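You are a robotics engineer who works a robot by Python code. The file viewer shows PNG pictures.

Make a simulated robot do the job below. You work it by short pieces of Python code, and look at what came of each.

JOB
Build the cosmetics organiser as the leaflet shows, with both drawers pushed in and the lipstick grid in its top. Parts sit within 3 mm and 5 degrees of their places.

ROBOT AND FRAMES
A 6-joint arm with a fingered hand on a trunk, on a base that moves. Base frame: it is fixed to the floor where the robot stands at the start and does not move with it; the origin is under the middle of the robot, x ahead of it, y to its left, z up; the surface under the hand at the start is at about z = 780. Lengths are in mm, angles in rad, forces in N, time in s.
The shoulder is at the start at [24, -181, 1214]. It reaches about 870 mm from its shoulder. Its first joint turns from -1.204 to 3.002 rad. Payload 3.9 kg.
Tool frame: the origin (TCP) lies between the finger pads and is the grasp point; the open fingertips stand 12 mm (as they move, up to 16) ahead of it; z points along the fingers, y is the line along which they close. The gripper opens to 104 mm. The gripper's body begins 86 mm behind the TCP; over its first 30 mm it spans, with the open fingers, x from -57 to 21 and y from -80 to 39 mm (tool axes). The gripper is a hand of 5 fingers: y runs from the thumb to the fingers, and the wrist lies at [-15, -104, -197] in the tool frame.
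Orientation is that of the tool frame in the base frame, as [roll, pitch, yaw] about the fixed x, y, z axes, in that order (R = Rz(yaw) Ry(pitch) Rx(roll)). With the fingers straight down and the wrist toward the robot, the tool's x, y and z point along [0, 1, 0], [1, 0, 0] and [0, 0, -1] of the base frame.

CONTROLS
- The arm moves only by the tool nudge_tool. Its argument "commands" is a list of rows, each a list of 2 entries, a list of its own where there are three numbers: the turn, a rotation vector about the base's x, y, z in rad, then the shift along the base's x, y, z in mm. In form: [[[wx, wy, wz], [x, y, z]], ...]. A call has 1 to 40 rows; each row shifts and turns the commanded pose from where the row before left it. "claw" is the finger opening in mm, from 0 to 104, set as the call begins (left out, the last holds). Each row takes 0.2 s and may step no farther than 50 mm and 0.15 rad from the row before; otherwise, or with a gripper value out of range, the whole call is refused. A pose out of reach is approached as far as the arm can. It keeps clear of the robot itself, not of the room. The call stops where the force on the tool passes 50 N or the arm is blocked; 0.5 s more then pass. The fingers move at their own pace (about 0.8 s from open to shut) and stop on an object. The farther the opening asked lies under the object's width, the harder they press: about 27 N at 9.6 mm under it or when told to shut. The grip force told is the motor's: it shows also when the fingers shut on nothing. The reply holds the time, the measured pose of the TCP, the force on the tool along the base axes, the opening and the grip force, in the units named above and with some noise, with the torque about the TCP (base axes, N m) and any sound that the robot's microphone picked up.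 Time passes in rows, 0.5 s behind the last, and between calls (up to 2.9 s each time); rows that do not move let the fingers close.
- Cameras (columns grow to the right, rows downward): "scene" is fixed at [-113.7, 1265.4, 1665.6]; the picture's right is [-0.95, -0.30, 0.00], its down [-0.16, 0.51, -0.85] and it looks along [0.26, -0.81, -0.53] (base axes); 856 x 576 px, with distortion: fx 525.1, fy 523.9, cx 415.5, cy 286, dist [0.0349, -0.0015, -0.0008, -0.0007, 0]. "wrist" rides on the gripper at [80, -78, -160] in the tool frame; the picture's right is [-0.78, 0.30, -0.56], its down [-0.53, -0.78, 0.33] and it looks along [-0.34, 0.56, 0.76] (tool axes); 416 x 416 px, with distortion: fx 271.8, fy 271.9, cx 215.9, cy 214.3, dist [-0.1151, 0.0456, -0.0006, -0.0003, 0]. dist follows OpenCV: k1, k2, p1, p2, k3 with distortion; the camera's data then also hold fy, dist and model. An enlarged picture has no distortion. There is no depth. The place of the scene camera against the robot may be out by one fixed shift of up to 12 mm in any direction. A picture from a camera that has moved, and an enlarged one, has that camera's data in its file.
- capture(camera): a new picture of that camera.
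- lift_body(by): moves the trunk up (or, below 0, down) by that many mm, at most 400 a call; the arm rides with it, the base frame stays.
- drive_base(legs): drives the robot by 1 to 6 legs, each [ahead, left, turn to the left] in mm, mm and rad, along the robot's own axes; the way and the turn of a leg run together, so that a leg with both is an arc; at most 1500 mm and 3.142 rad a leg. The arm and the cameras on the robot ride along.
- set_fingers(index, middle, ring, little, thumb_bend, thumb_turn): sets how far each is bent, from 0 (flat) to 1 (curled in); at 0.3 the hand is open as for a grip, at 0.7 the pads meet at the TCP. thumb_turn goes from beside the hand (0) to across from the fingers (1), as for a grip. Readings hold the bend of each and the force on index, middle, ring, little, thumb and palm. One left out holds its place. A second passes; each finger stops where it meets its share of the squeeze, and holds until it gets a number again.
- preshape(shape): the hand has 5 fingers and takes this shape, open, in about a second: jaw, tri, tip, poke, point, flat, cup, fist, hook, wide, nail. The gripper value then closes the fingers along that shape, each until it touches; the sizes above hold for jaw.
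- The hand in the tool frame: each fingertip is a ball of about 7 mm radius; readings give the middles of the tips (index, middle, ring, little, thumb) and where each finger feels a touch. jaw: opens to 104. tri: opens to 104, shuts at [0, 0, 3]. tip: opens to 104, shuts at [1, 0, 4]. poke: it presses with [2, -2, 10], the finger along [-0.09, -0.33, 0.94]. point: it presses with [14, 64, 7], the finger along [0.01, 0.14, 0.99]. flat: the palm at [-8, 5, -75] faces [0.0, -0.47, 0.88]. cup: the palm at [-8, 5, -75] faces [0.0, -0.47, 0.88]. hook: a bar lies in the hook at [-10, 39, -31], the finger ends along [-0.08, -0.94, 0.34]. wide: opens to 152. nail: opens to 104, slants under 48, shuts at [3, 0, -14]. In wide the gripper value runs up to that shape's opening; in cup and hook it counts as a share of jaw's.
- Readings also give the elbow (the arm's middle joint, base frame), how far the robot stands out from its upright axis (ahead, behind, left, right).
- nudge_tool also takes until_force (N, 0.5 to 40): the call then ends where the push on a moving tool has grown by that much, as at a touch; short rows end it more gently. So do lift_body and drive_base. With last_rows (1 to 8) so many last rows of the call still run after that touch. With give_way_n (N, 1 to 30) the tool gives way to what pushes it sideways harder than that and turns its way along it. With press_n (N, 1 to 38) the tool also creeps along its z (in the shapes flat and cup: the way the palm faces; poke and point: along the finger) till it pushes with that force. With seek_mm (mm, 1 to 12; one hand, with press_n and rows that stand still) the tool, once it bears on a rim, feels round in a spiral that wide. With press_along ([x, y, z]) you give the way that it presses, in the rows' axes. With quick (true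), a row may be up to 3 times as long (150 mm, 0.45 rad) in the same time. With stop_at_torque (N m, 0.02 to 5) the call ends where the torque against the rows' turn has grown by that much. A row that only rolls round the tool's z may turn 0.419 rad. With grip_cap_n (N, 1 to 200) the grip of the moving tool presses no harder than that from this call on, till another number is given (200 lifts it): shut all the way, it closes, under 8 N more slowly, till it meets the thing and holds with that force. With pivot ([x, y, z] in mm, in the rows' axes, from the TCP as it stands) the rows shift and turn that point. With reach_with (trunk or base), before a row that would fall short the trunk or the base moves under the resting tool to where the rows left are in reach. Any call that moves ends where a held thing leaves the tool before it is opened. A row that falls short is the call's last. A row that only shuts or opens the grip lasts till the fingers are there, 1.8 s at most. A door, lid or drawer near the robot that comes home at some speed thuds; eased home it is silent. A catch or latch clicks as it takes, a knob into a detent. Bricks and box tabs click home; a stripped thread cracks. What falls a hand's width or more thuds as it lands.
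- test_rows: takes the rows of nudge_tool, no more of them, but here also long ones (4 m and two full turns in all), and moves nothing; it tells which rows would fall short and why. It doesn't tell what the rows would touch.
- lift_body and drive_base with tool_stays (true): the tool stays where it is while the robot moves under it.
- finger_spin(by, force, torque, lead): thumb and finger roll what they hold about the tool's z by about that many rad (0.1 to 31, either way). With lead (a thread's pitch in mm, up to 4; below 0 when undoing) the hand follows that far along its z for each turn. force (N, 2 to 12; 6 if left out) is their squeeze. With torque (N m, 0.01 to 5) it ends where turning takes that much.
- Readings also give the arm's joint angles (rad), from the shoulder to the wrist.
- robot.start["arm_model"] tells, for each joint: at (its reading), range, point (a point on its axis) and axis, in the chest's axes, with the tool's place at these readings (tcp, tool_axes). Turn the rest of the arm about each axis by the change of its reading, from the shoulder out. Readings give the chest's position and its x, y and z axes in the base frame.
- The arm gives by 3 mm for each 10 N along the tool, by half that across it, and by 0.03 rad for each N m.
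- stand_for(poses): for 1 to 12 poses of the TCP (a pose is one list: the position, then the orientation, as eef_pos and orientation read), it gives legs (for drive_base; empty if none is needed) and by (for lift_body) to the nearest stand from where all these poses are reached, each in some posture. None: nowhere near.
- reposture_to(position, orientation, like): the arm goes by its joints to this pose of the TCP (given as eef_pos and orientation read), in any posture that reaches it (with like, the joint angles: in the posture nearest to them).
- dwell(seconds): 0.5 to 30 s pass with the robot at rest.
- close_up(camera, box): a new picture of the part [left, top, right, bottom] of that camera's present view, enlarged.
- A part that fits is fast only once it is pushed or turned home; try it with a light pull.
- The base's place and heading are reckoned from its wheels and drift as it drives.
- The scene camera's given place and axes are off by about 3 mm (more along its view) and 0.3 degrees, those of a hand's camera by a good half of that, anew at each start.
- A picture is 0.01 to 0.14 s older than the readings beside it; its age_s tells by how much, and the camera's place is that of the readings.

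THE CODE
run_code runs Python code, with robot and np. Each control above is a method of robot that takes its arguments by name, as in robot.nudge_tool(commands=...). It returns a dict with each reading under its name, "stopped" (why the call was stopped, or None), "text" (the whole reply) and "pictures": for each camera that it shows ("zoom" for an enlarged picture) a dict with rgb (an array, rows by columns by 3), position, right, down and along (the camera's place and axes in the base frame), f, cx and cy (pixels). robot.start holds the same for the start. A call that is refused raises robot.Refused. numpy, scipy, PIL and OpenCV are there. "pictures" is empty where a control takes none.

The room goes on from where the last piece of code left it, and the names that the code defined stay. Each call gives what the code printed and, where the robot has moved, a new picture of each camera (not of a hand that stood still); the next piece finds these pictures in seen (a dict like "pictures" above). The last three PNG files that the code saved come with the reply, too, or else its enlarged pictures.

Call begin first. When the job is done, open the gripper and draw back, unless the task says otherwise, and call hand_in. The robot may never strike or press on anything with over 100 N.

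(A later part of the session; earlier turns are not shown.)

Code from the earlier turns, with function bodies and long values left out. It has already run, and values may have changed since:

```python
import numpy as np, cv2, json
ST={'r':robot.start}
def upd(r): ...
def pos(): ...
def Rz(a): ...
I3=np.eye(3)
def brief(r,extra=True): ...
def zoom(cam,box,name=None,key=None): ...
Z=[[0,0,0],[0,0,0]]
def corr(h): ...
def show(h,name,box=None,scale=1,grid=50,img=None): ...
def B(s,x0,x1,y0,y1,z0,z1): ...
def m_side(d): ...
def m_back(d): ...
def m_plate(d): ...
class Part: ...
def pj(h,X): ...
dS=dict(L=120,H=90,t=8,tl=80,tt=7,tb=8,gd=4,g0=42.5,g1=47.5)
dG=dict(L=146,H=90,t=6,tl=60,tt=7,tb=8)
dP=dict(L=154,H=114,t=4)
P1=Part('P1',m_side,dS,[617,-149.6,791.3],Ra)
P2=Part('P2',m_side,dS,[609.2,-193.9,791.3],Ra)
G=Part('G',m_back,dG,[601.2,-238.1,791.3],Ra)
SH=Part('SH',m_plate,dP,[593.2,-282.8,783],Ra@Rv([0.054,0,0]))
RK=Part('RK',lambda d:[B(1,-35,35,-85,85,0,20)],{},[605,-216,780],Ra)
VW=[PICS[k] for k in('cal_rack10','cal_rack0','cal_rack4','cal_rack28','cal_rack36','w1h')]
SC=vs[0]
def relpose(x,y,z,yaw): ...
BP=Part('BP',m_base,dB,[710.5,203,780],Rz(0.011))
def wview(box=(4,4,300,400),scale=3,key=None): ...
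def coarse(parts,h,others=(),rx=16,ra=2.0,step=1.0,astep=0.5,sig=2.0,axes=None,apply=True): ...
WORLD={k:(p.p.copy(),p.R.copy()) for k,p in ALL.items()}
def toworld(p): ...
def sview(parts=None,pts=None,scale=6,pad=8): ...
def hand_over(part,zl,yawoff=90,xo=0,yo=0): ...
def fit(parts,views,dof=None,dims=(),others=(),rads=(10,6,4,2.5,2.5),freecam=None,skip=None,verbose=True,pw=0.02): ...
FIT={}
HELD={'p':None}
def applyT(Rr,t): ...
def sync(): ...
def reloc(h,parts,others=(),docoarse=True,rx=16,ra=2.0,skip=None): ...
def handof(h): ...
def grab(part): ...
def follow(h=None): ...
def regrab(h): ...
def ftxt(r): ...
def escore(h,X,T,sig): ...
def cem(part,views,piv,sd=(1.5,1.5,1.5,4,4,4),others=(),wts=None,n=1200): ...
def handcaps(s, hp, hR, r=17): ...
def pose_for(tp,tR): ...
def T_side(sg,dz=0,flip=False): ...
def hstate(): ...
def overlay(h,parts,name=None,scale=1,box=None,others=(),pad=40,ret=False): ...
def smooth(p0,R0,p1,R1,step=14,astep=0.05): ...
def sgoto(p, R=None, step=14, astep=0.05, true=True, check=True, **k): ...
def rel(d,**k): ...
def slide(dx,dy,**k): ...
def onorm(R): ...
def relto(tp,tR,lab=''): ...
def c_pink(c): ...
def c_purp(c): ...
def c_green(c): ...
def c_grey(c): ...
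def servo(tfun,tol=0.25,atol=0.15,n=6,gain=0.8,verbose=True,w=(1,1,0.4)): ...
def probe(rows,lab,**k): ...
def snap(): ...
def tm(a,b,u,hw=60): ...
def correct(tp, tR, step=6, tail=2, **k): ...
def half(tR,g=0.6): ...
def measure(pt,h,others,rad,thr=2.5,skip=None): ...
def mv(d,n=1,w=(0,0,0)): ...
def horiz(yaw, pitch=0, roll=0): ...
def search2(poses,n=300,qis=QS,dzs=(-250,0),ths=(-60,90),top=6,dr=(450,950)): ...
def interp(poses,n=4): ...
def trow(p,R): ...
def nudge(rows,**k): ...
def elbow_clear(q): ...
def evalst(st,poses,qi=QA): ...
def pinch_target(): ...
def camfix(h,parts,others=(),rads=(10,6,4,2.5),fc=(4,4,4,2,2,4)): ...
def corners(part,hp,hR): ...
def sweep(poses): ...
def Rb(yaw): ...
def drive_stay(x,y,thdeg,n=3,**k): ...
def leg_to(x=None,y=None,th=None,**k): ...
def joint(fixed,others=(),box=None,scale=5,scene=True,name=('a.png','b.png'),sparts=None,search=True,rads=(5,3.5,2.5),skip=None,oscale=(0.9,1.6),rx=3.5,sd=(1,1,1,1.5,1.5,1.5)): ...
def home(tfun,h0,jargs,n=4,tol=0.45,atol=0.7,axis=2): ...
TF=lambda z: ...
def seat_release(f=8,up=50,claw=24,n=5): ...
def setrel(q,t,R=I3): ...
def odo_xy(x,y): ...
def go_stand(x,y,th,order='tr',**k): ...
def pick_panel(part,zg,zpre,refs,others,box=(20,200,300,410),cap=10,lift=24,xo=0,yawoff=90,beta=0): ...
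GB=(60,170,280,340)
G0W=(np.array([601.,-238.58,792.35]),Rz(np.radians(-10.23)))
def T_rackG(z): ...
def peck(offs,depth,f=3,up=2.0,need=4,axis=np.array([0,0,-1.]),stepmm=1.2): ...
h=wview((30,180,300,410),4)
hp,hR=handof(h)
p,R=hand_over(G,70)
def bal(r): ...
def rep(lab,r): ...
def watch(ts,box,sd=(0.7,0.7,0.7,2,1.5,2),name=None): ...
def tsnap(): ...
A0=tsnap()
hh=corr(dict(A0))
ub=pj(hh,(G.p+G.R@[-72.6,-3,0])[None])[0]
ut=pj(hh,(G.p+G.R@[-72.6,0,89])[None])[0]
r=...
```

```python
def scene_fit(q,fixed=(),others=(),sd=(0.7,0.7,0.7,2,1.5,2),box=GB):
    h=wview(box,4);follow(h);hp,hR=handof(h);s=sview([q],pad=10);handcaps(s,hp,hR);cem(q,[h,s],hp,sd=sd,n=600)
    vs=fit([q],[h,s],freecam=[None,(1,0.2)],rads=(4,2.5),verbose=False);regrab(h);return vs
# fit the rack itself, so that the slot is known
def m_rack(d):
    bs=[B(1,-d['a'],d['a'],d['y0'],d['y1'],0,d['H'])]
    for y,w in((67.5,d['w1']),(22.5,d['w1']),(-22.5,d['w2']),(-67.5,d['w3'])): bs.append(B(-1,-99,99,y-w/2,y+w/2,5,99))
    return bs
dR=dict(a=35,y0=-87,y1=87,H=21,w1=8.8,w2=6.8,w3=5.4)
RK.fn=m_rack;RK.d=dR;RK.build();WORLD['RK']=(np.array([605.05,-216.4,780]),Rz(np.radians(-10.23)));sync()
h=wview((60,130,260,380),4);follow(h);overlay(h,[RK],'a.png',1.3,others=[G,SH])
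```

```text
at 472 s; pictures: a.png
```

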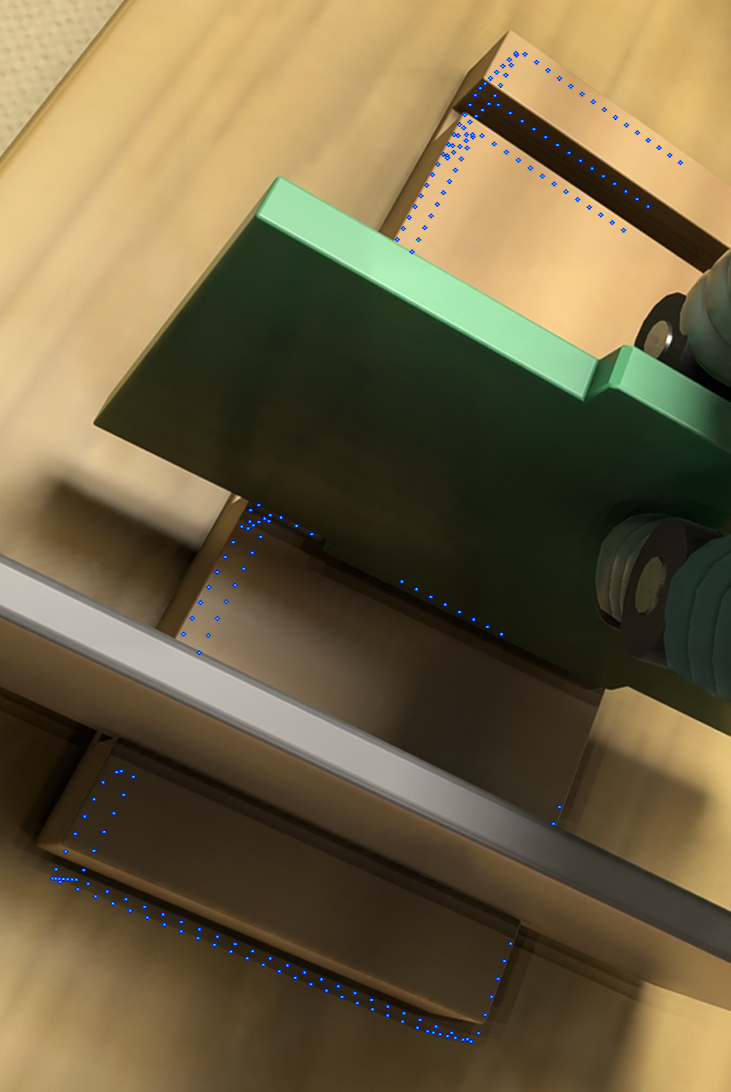

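```python
Ra=Rz(np.radians(-10.23))
qs=[Part('a',m_side,dS,[617.03,-149.98,792.32],Ra),Part('b',m_side,dS,[609.05,-194.23,792.24],Ra),Part('c',m_back,dG,*G0W),Part('d',m_plate,dP,*WORLD['SH'])]
qr=Part('qr',m_rack,dR,*WORLD['RK'])
for v in VW: v.pop('lab',None)
fit([qr],VW[:5]+[SC],dof={'qr':'xy'},dims=[(dR,k) for k in ('a','y0','y1','H')],others=qs,rads=(10,6,4,2.5))
WORLD['RK']=(qr.p.copy(),qr.R.copy());RK.build();sync()
print(Ra.T@(G0W[0]-qr.p),Ra.T@(qs[0].p-qr.p),Ra.T@(qs[1].p-qr.p))
reloc(h,[RK],[G,SH],rx=7,ra=1.5);overlay(h,[RK],'a.png',1.3,others=[G,SH])
```

```text
fit n 825 med 0.61 inl 0.72
   qr [ 605.2  -216.87  780.  ] rpy [  0.     0.   -10.23] sd [0.08 0.04]
   [('a', 38.0), ('y0', -87.11), ('y1', 88.49), ('H', 20.82)]
[ -0.279 -22.116  12.35 ] [-0.239 67.922 12.32 ] [-0.233 22.959 12.24 ]
coarse 2.6 0.99 -0.5 [-1.  3.  0.]
fit n 203 med 0.53 inl 0.73
   cam 0 [ 0.07  1.01 -1.59 -2.37 -0.03 -2.02]
reloc: moved [-1.2  2.6  0.7] RK [ 593.5 -247.5  781.8] [  0.13   0.03 -12.71]
at 472 s; pictures: a.png
```

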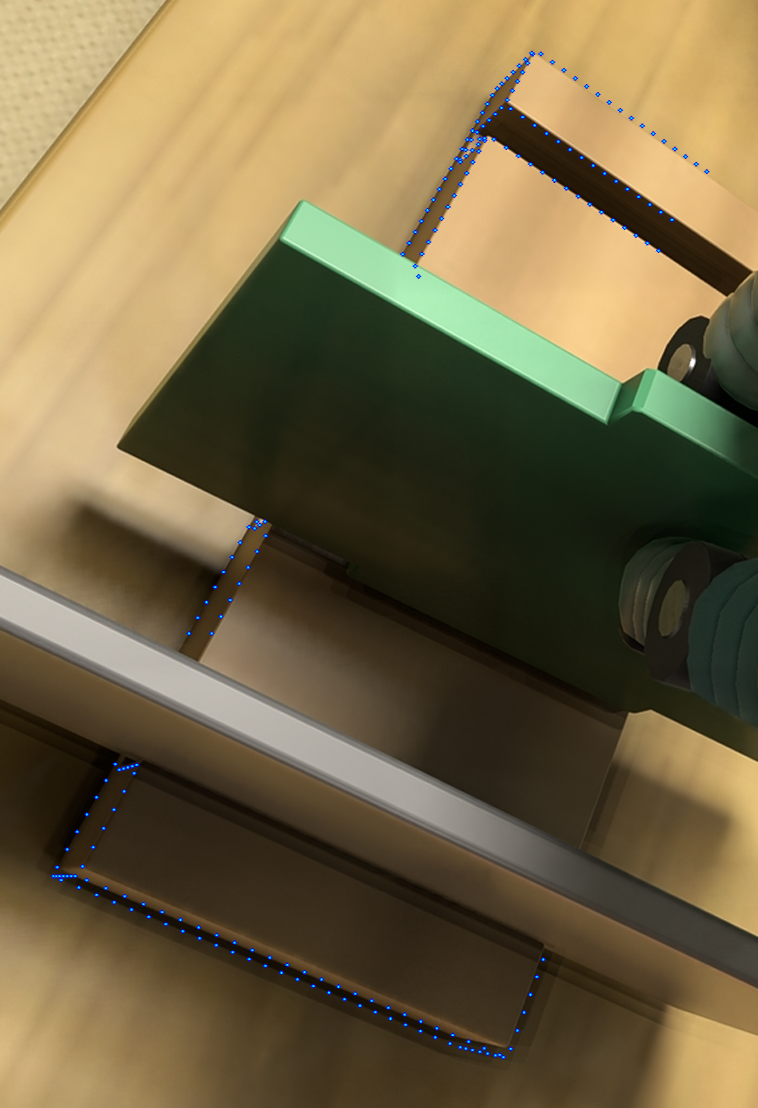

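```python
def skipRK(p): return (p.local()[:,1]<-75) if p is RK else np.zeros(len(p.S),bool)
JR=dict(fixed=[RK],others=[SH],box=(60,130,280,380),scale=4,sparts=[G,RK],rx=2.1,sd=(0.7,0.7,0.7,2.5,1.5,2),name=None,skip=skipRK)
joint(**JR);relto(*T_rackG(0))
ok,d,a=home(T_rackG,18.5,JR,n=3,tol=0.8,atol=1.2)
n_=G.R[:,1];ok=peck([n_*0,n_*1.1,n_*-1.0,n_*2.0,n_*-2.0],22,f=2.5,need=8);print(ok)
```

```text
coarse 2.82 1.83 0.0 [0. 0. 0.]
cem 5.92 [-0.1 -0.8  0.2 -0.8 -0.8 -2.1]
inl 0.89 cam [-0.5 -0.7  0.9  0.2 -0.8 -0.1] in hand [-5.3  -2.22 69.6 ] change [-1.67 -1.14  1.12] [ 1.23 -1.27  1.68]
 offset [ 5.8  -5.92 21.64] angles [-0.57 -1.29  1.85]
coarse 2.67 1.69 0.0 [2.1 0.  0. ]
cem 5.83 [ 0.2 -0.1 -0.4 -0.2  3.3  3.3]
inl 0.89 cam [-0.2 -0.2 -0.3 -0.1  0.4 -2.4] in hand [-1.9  -3.6  70.09] change [ 3.4  -1.39  0.49] [ 1.26  3.12 -3.14]
 offset [-3.91 -0.68 18.34] angles [-1.14  2.72  3.8 ]
coarse 2.87 1.73 0.29999999999999993 [-1.8 -0.7 -0. ]
cem 5.97 [-0.1 -0.2  0.2 -0.  -1.6 -2.3]
inl 0.89 cam [ 0.2 -0.6  0.4  0.3  0.2  4.7] in hand [-3.84 -3.41 70.03] change [-1.93  0.2  -0.06] [-0.13 -1.75  2.3 ]
 offset [ 1.78  0.11 19.06] angles [-0.17 -0.31 -0.79]
coarse 2.83 1.76 0.29999999999999993 [ 1.8 -0.7  0. ]
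cem 5.97 [-0.1 -0.2  0.8  0.3 -0.4  0.1]
inl 0.88 cam [ 0.6 -0.7  0.8  0.4  0.2  4.1] in hand [-3.73 -3.35 69.88] change [ 0.11  0.06 -0.15] [-0.11  0.08 -0.01]
 offset [ 0.18 -0.2  18.49] angles [-0.15 -0.25 -0.79]
peck [ 0.  0. -0.] went 17.8 [0.6, 0.6, 1.7] True
True
at 481 s; pictures: scene, wrist, 1555_zoom.png, 1556_zoom.png, 1557_zoom.png
```

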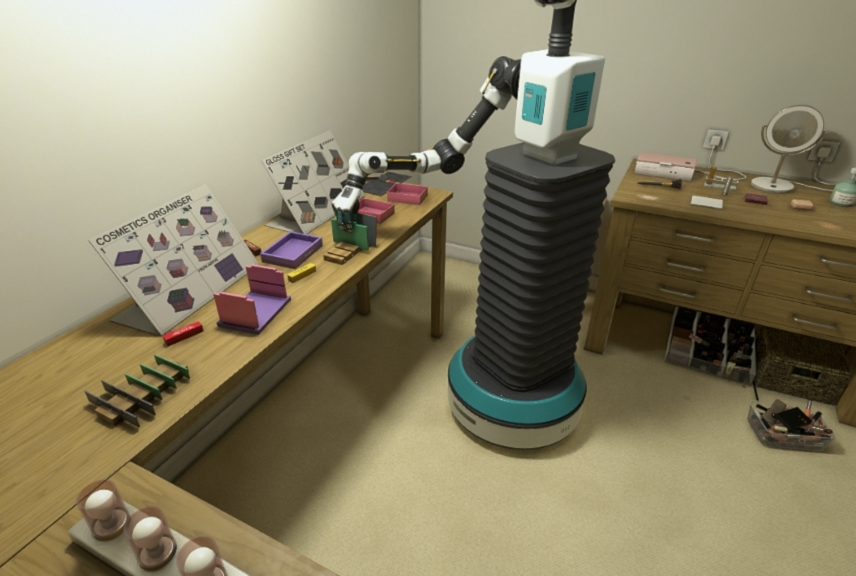

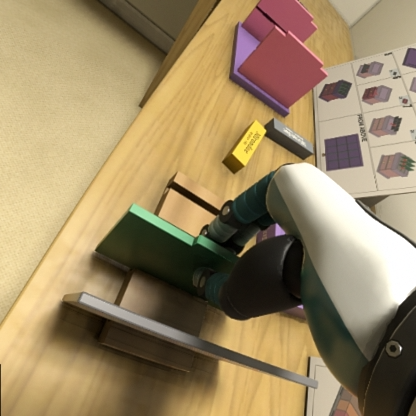

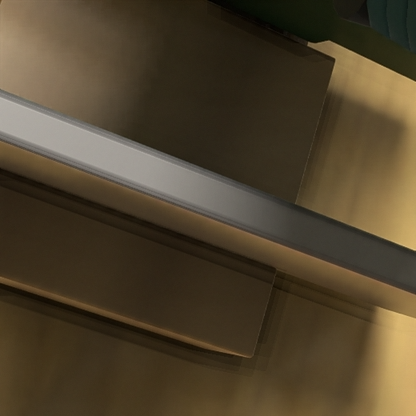

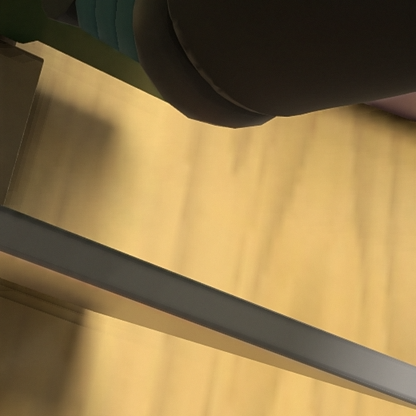

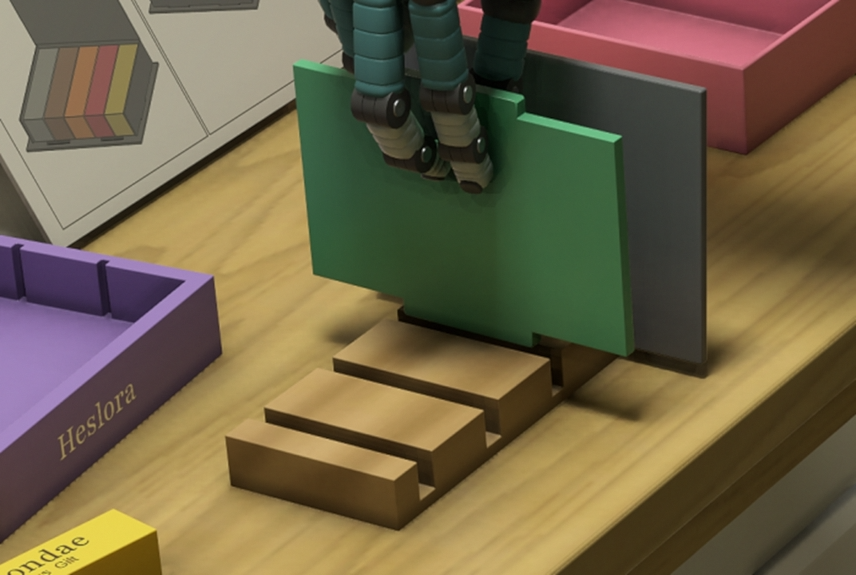

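```python
def fsnap(): return zoom('wrist',[170,190,280,300])
def jitter(n=12,dt=1.0):
    A=fsnap();out=[];ff=[]
    for i in range(n):
        r=upd(robot.dwell(seconds=dt));Bn=fsnap();out.append(np.r_[tm(A,Bn,(140,345),30)[0],tm(A,Bn,(215,95),30)[0]].round(0).astype(int).tolist());ff.append(r['finger forces'][:5])
    print('   track',out);print('   forces',ff[0],ff[n//2],ff[-1]);return A
r=upd(robot.set_fingers(ring=1.0));rep('hold',r);print(r['fingertips']);A=jitter();show(A,'a.png',None,1.2,50)
r=upd(robot.set_fingers(index=0.75,middle=0.75,thumb_bend=0.75));rep('set',r);print(r['fingertips']);jitter()
```

```text
hold ff [2.9, 2.9, 0.1, 0.0, 5.7] y [6.3, 7.7, -6.2, -5.7, -10.9] z [4.8, 4.2] 3.1 bal 5.7 gap 3.9 [0.7, 0.7, 1.0, 1.0, 0.68, 1.0]
[[9.3, 6.3, 4.8], [-8.3, 7.7, 4.2], [-25.2, -6.2, -64.6], [-37.6, -5.7, -70.6], [-0.9, -10.9, 3.1]]
   track [[0, 0, 0, 0], [0, 0, 0, 0], [0, 0, 0, 0], [0, 0, 0, 0], [0, 0, 0, 0], [0, 0, 0, 0], [0, 0, 0, 0], [0, 0, 0, 0], [0, 0, 0, 0], [0, 0, 0, 0], [0, 0, 0, 0], [0, 0, 0, 0]]
   forces [2.8, 2.9, 0.1, 0.1, 5.6] [2.7, 2.7, 0.0, 0.0, 5.5] [2.8, 2.6, 0.1, 0.0, 5.7]
set ff [0.0, 4.1, 0.0, 0.1, 4.3] y [8.7, 7.7, -8.3, -5.7, -9.7] z [3.8, 4.2] 2.3 bal -37.7 gap 6.2 [0.67, 0.69, 1.0, 1.0, 0.68, 1.0]
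[[8.9, 8.7, 3.8], [-8.9, 7.7, 4.2], [-25.0, -8.3, -64.6], [-37.6, -5.7, -70.6], [-0.6, -9.7, 2.3]]
   track [[0, 0, 0, 0], [0, 0, 0, 0], [0, -1, 0, 0], [0, -1, 0, 0], [0, -1, 0, 0], [0, -1, 0, 0], [0, -1, 0, -1], [0, -1, 0, -1], [0, -1, 0, -1], [0, -1, 0, -1], [0, -1, 0, -1], [0, -2, 0, -1]]
   forces [0.1, 4.1, 0.1, 0.0, 4.2] [0.2, 3.8, 0.0, 0.0, 4.0] [0.2, 3.8, 0.1, 0.0, 4.0]
at 509 s; pictures: scene, wrist, a.png
```

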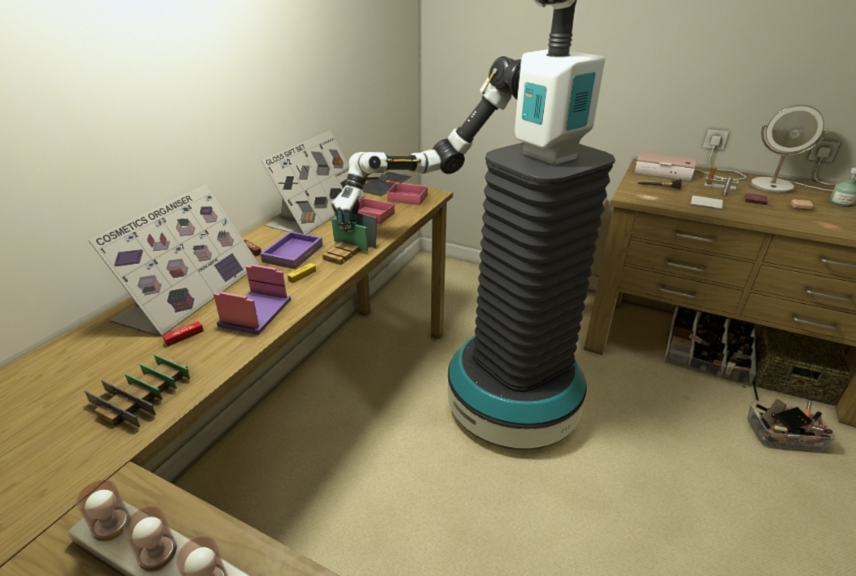

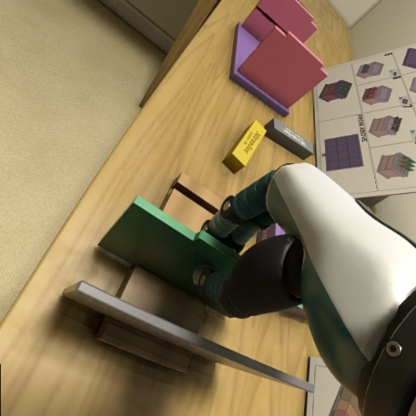

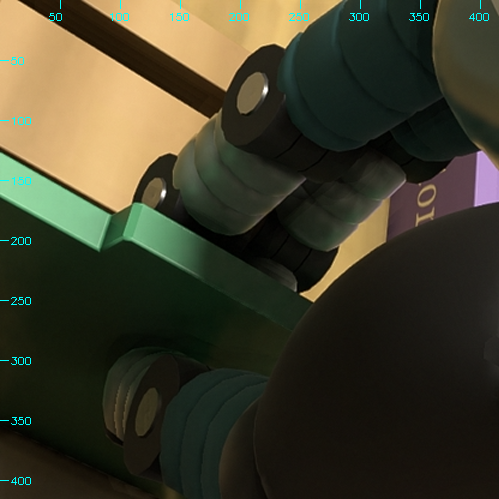

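```python
r=nudge([Z]*3,claw=18);print(r['shape'],r['fingertips']);HELD['p']=None
def freeze():
    r=upd(robot.set_fingers(ring=1.0));rep('frozen',r);return r
if r['shape']=='tri':
    G.p,G.R=T_rackG(0)
    h=wview((30,130,300,410),4);Rr,t=coarse([RK],h,[G,SH],rx=3,ra=0.5,step=0.4,apply=False);applyT(Rr,t);G.p,G.R=T_rackG(0)
    fit([G],[h],dof={'G':'xy'},others=[SH,RK],rads=(8,5,3,2.5))
    hp,hR=handof(h);p,R=hand_over(G,70);print('move',(p-hp).round(1));nudge(smooth(hp,hR,p,R,3,0.03)+[Z])
    r=nudge([Z]*6,claw=0,grip_cap_n=7);rep('closed',r);freeze();grab(G)
    r=nudge(smooth(np.zeros(3),I3,[0,0,21],I3,4)+[Z]);rep('lifted',r);print(r['shape'])
    watch([0,3,6,10],GB)
```

```text
tri [[9.3, 16.2, 4.0], [-8.7, 16.5, 3.7], [-24.9, -7.9, -56.1], [-35.4, -7.8, -61.7], [0.1, -17.1, 3.4]]
coarse 2.1 1.48 -0.5 [3.  0.2 0. ]
fit n 8 med 0.85 inl 0.62
   G [ 594.16 -270.91  792.23] rpy [  0.09   0.02 -12.97] sd [0.21 0.11]
move [ 7.3 -4.9 -0.6]
closed ff [5.6, 2.6, 0.1, 0.0, 8.1] y [6.8, 6.7, -6.4, -7.2, -10.9] z [5.1, 4.2] 3.8 bal 36.2 gap 0.0 [0.67, 0.7, 1.0, 1.0, 0.7, 1.0]
frozen ff [3.5, 3.6, 0.1, 0.0, 6.9] y [7.5, 7.6, -8.2, -5.6, -8.8] z [4.5, 3.9] 3.6 bal 7.6 gap 4.1 [0.67, 0.7, 1.0, 1.0, 0.7, 1.0]
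lifted ff [3.3, 3.6, 0.1, 0.0, 6.9] y [7.5, 7.6, -8.2, -5.6, -8.8] z [4.5, 3.9] 3.6 bal 5.5 gap 4.1 [0.67, 0.7, 1.0, 1.0, 0.7, 1.0]
fingers
cem 3.76 [-3.2  0.2 -0.1 -0.2  0.6  1.2]
in hand [ 4.32 -0.67 70.13] change [ 4.55 -2.    1.63] [0.08 0.68 1.01]
   t 516.8 state [0.2  0.59 1.19] [3.3, 3.6, 0.1, 0.0, 6.9, 0.1] inl 0.90
cem 5.07 [ 0.3 -0.2 -0.   0.1 -0.5 -0.4]
in hand [ 4.33 -0.66 70.19] change [0.01 0.01 0.06] [ 0.02  0.01 -0.02]
   t 519.9 state [0.22 0.6  1.18] [3.4, 3.5, 0.0, 0.1, 7.0, 0.0] inl 0.90
cem 5.09 [ 0.3  0.4 -0.3 -0.1 -0.4 -0.2]
in hand [ 4.33 -0.66 70.19] change [-0. -0. -0.] [ 0. -0.  0.]
   t 525.9 state [0.22 0.6  1.18] [3.3, 3.5, 0.0, 0.0, 6.9, 0.0] inl 0.90
cem 5.23 [ 0.3  0.3 -0.3 -0.1 -0.4 -0.1]
in hand [ 4.32 -0.68 70.18] change [-0.   -0.01 -0.01] [ 0.01 -0.   -0.  ]
   t 535.9 state [0.23 0.6  1.18] [3.3, 3.5, 0.1, 0.0, 6.9, 0.0] inl 0.90
at 536 s; pictures: scene, wrist, 1676_zoom.png, 1677_zoom.png, 1678_zoom.png
```

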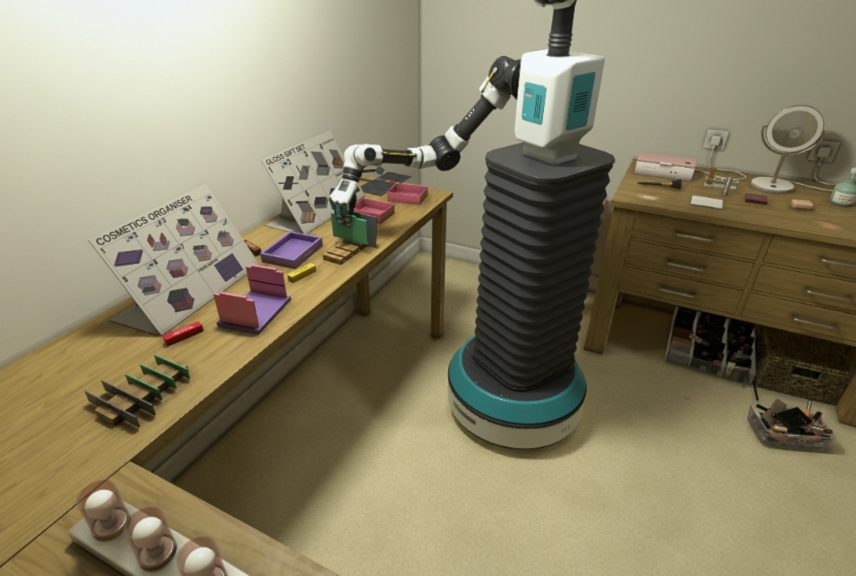

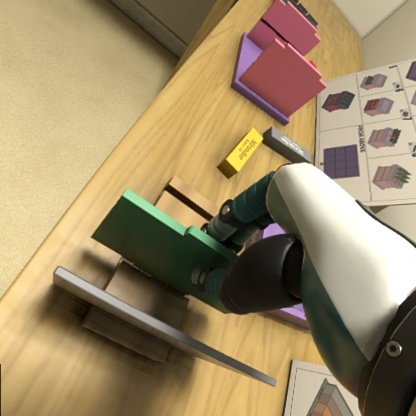

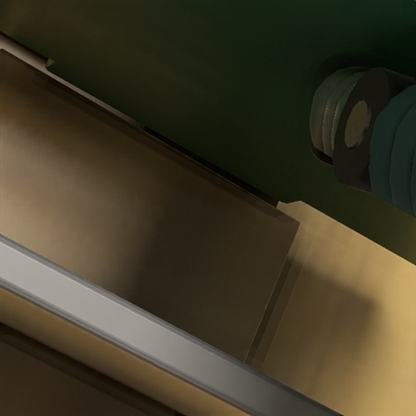

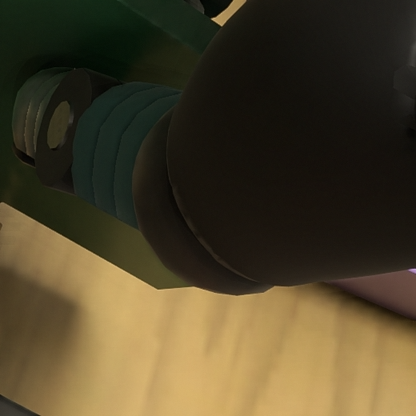

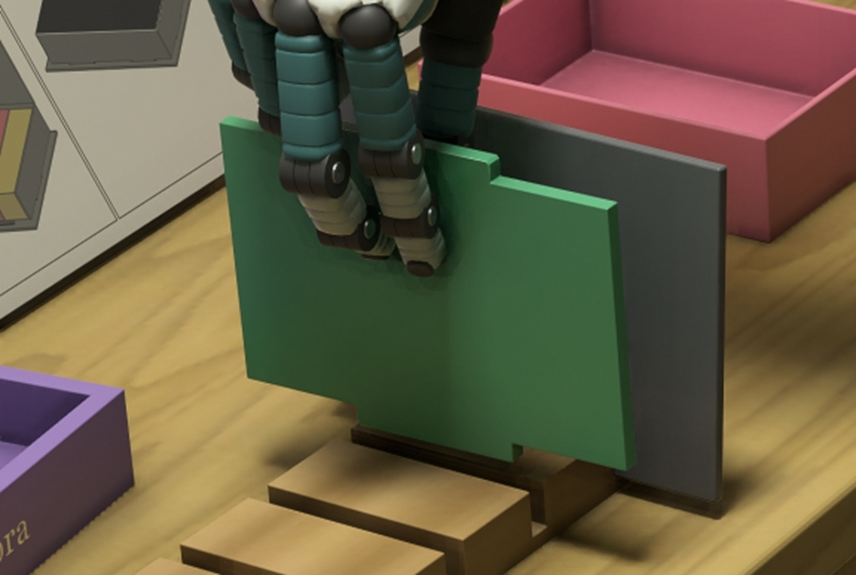

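```python
def scarry(z=1020,yaw=20,x=520,y=-420,extra=I3):
    p,R=relpose(x,y,z,yaw);return sgoto(p,R@extra,true=False,step=14,astep=0.06)
rel([0,0,115],step=12);scarry()
r=go_stand(25,345,34,'rt',until_force=10);rep('after drive',r)
def T_back(z=0,x=0): return BP.p+BP.R@[56.7+x,0,14+z],BP.R@Rz(-np.pi/2)
p,R=pose_for(*T_back(125,-30));print(p,pos());sgoto(p,R,step=12,astep=0.06);upd(robot.dwell(seconds=0.6))
h=wview((4,60,330,415),3);follow(h);reloc(h,[BP,P1,P2],[G],rx=22,ra=3);overlay(h,[BP,P1,P2,G],'a.png',1)
```

```text
t 559.4 pos [ 709.   257.7 1020.6] ori [-179.5   -0.2  141.7] F [0.4, 1.1, -0.5] M [-0.02, -0.02, -0.01] gap 4.0 gf 7.1 stop None
   q [0.431, 0.716, 0.0, 1.634, 0.916, -1.433, -0.278] base [45.2, 342.3, 0.549] ff [3.3, 3.6, 0.1, 0.0, 6.8, 0.1] chest [23.1, 326.5, 1326.3]
after drive ff [3.3, 3.6, 0.1, 0.0, 6.8] y [7.1, 7.6, -8.2, -5.6, -8.8] z [5.1, 3.9] 3.6 bal 1.5 gap 4.0 [0.67, 0.7, 1.0, 1.0, 0.7, 1.0]
[749.719 164.56  989.801] [ 709.   257.7 1020.6]
coarse 3.33 0.91 0.5 [-9.  2.  0.]
fit n 729 med 0.40 inl 0.85
   cam 0 [ 0.26  1.04 -0.04 -3.36  0.5   2.97]
reloc: moved [-9.3  2.1 -0.8] BP [713.5 171.9 779.8] [ 0.19 -0.02 -2.44]
at 564 s; pictures: scene, wrist, a.png
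```

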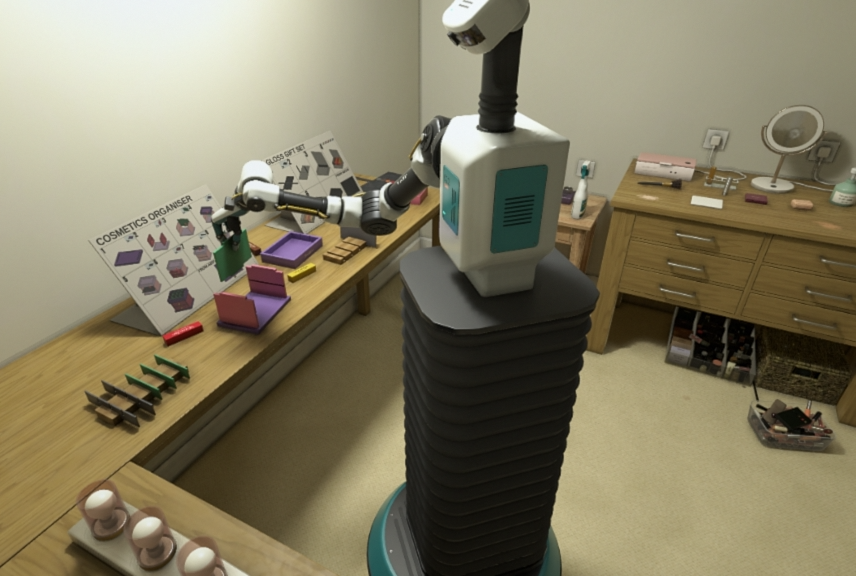

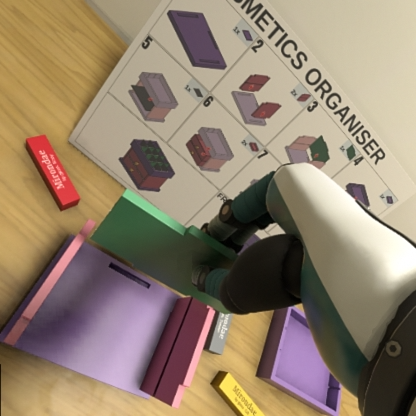

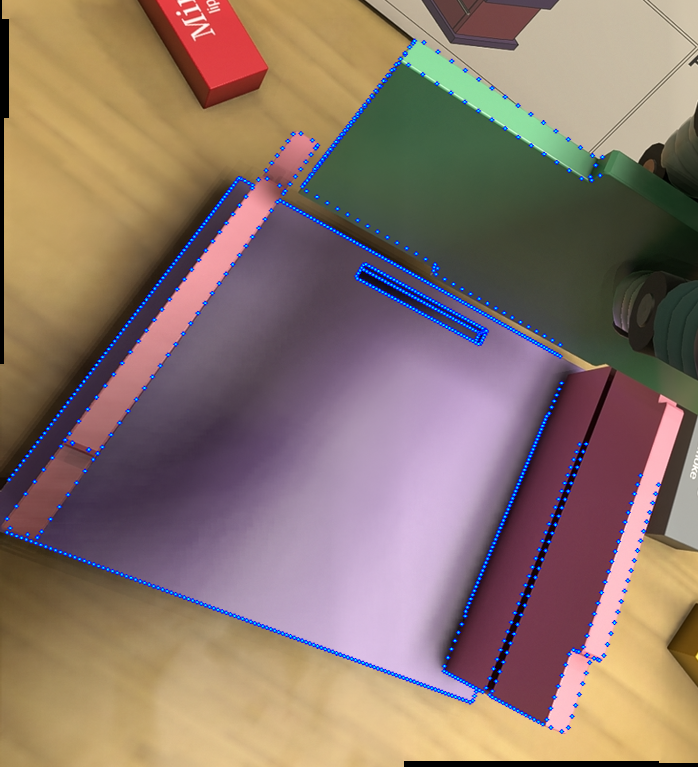

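```python
p,R=pose_for(*T_back(112,15));sgoto(p,R,step=10)
p,R=pose_for(*T_back(13,15));print(trow(p,R));r=sgoto(p,R,step=8,until_force=2.5);upd(robot.dwell(seconds=0.6));brief(r)
JG=dict(fixed=[BP,P1,P2],box=(4,170,300,415),scale=4,sd=(0.4,0.4,0.4,0.6,0.6,0.6))
joint(**JG);relto(*T_back(0))
```

```text
every row is in reach
t 570.3 pos [783.  165.7 878.8] ori [179.7   0.5  88.5] F [-0.3, 0.5, -0.6] M [0.0, 0.03, 0.02] gap 4.0 gf 6.6 stop None
   q [0.452, 0.525, 0.0, 1.091, 0.216, -0.99, 0.408] base [45.3, 342.2, 0.549] ff [3.4, 3.6, 0.0, 0.1, 6.9, 0.0] chest [23.1, 326.4, 1326.3]
coarse 2.67 1.25 0.29999999999999993 [ 1.4 -0.3  0. ]
cem 6.03 [-0.1  0.3  0.5 -0.1  0.6  0.8]
inl 0.87 cam [-0.2  0.1 -0.7 -1.2 -1.6  2.7] in hand [ 4.51 -2.37 69.83] change [ 0.18 -1.7  -0.35] [ 1.35  0.09 -0.76]
 offset [-0.27 11.4  13.35] angles [-1.34 -0.1   0.53]
at 571 s; pictures: scene, wrist, a.png, b.png
```

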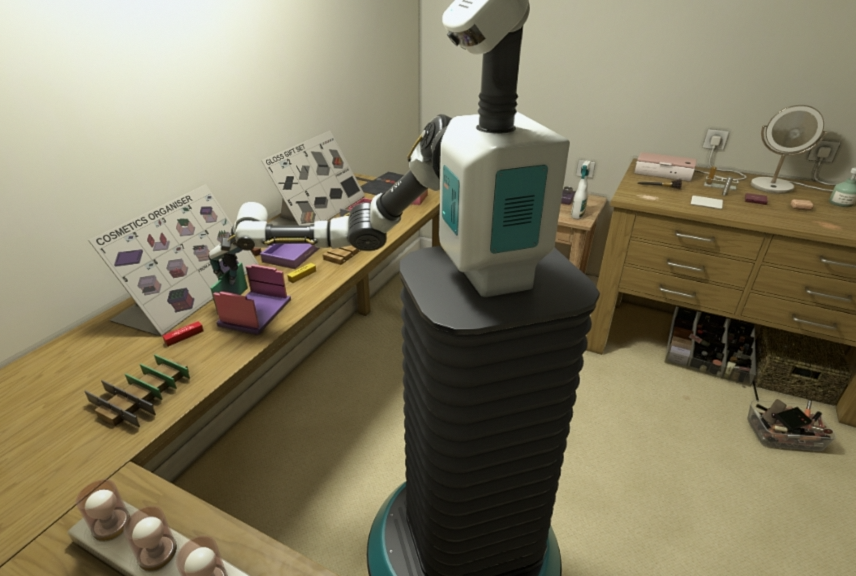

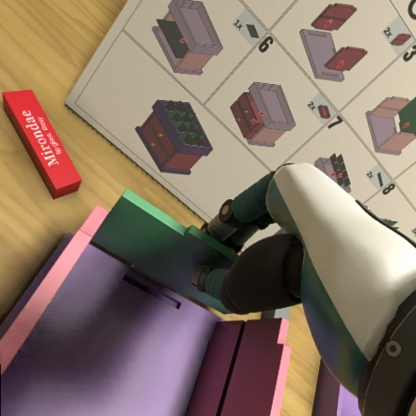

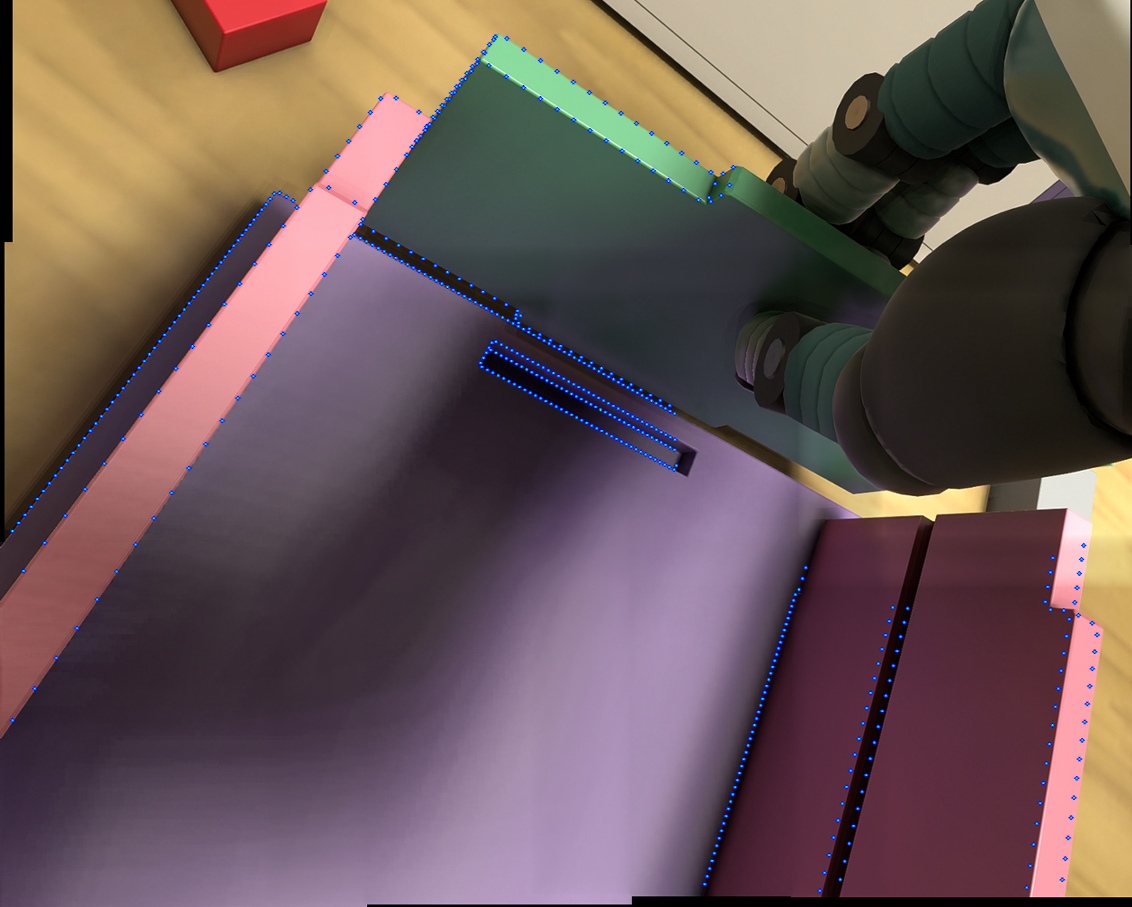

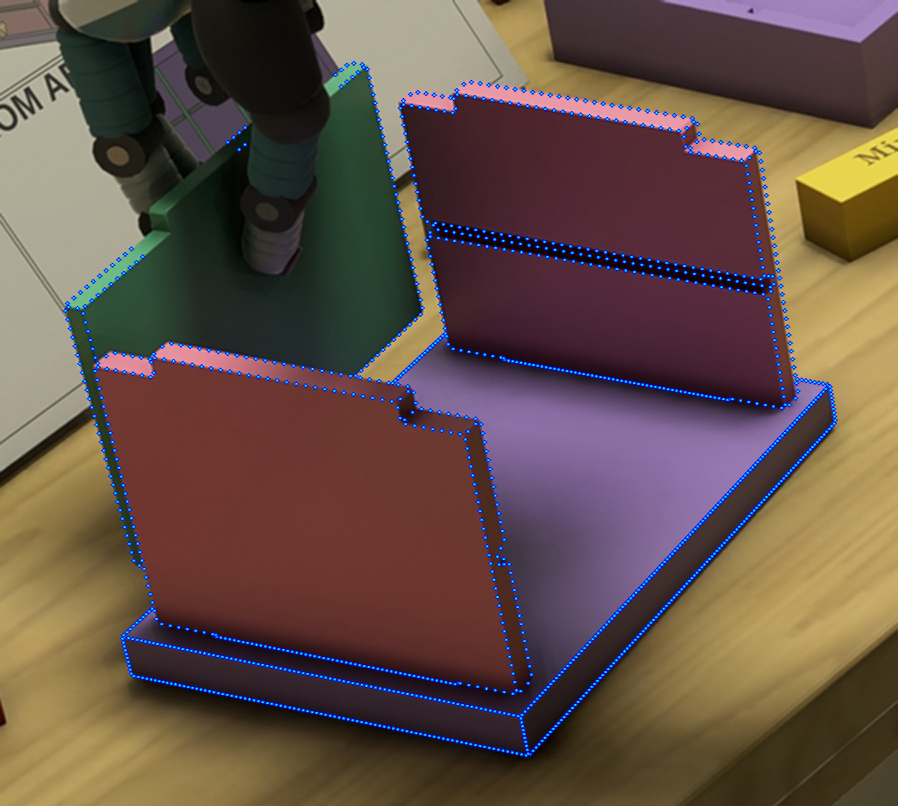

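```python
JG['name']=None
tp,tR=T_back(10.5,9);correct(tp,half(tR,0.9));joint(**JG);d,a=relto(*T_back(0))
tp,tR=T_back(10,0);r=correct(tp,half(tR,0.5),step=2,until_force=2.5);brief(r,False)
JG['name']=('a.png','b.png');joint(**JG);d,a=relto(*T_back(0))
```

```text
coarse 2.61 1.4 0.0 [-0.3  0.7  0. ]
cem 6.0 [ 0.5  0.3 -0.7  0.  -0.4  0.2]
inl 0.85 cam [ 0.1  0.  -0.7 -0.3  0.6  2.9] in hand [ 4.56 -1.99 70.49] change [0.05 0.38 0.66] [ 0.01 -0.   -0.01]
 offset [-0.43  8.93 10.71] angles [0.03 0.37 0.01]
t 574.0 pos [769.8 165.1 875.8] ori [178.5   0.5  88.1] F [-0.3, 0.4, -1.1] M [0.01, -0.01, -0.02] gap 4.0 gf 6.6 stop None
coarse 3.22 1.19 0.0 [2.5 0.7 0. ]
cem 4.89 [0.5 0.4 0.7 0.5 0.1 0.9]
inl 0.84 cam [ 2.3  0.1 -0.3 -0.1  0.9 -1.3] in hand [ 4.01 -2.4  69.56] change [-0.54 -0.41 -0.92] [-0.01 -0.14  0.01]
 offset [0.96 0.74 9.31] angles [ 0.   -0.23  0.02]
at 574 s; pictures: scene, wrist, a.png, b.png
```

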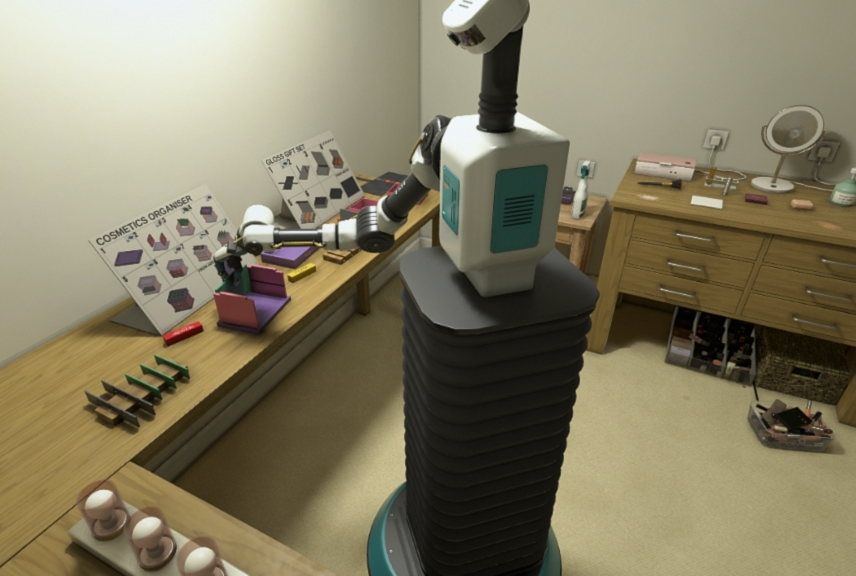

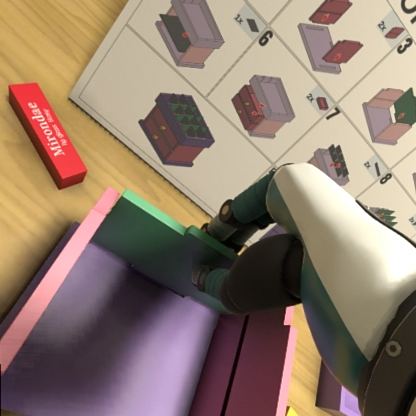

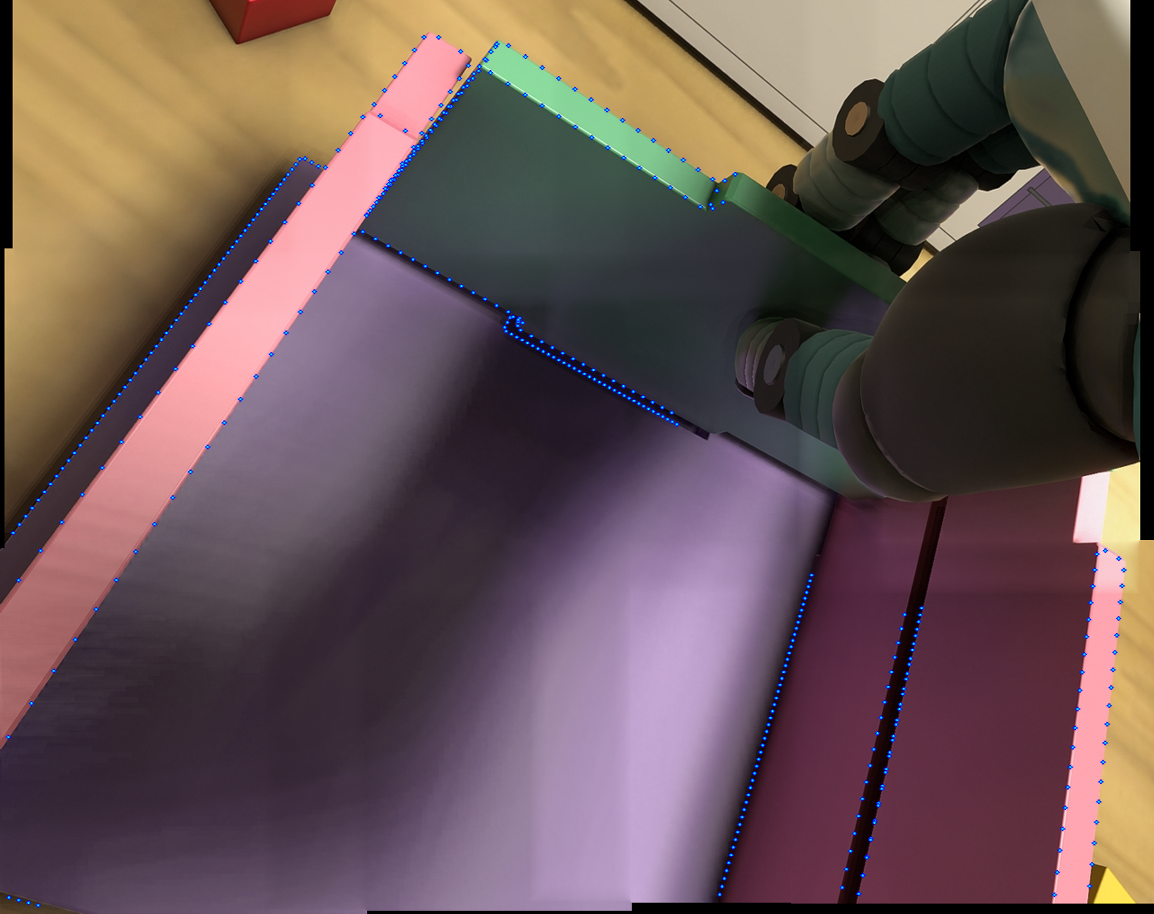

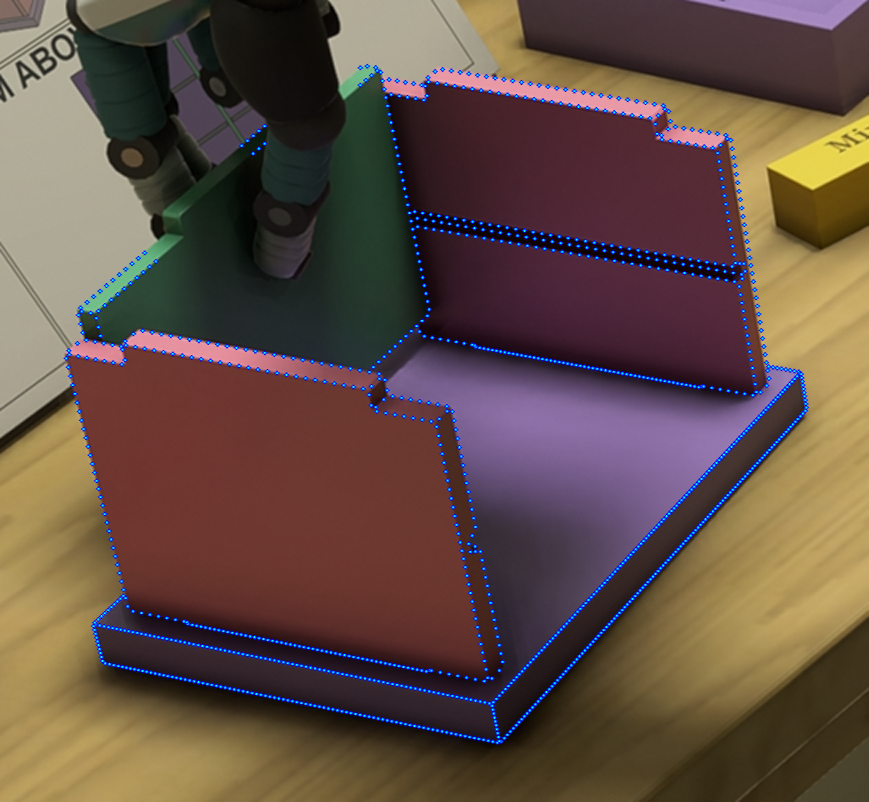

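```python
tp,tR=T_back(d[2]);e=tp-G.p;ex,ey=BP.R[:,0],BP.R[:,1]
ok=peck([e*0.9,e*0.9-ex*0.9,e*0.9+ex*0.9,e*0.9+ey*0.8],12,f=4,up=0.3,need=6)
joint(**JG);d,a=relto(*T_back(0))
```

```text
peck [-0.6  0.9  0. ] went 10.6 [0.1, 0.2, 0.3] True
coarse 3.26 1.33 -0.3 [-0.7 -1.4 -0. ]
cem 5.92 [-0.4  1.   0.5  0.2 -0.3 -0.2]
inl 0.85 cam [ 0.5 -0.2  0.2  1.2 -0.2 -5.1] in hand [ 4.55 -2.74 68.99] change [ 0.54 -0.35 -0.57] [0.11 0.03 0.05]
 offset [ 0.01 -0.59  0.49] angles [-0.12 -0.18 -0.04]
at 578 s; pictures: scene, wrist, a.png, b.png
```

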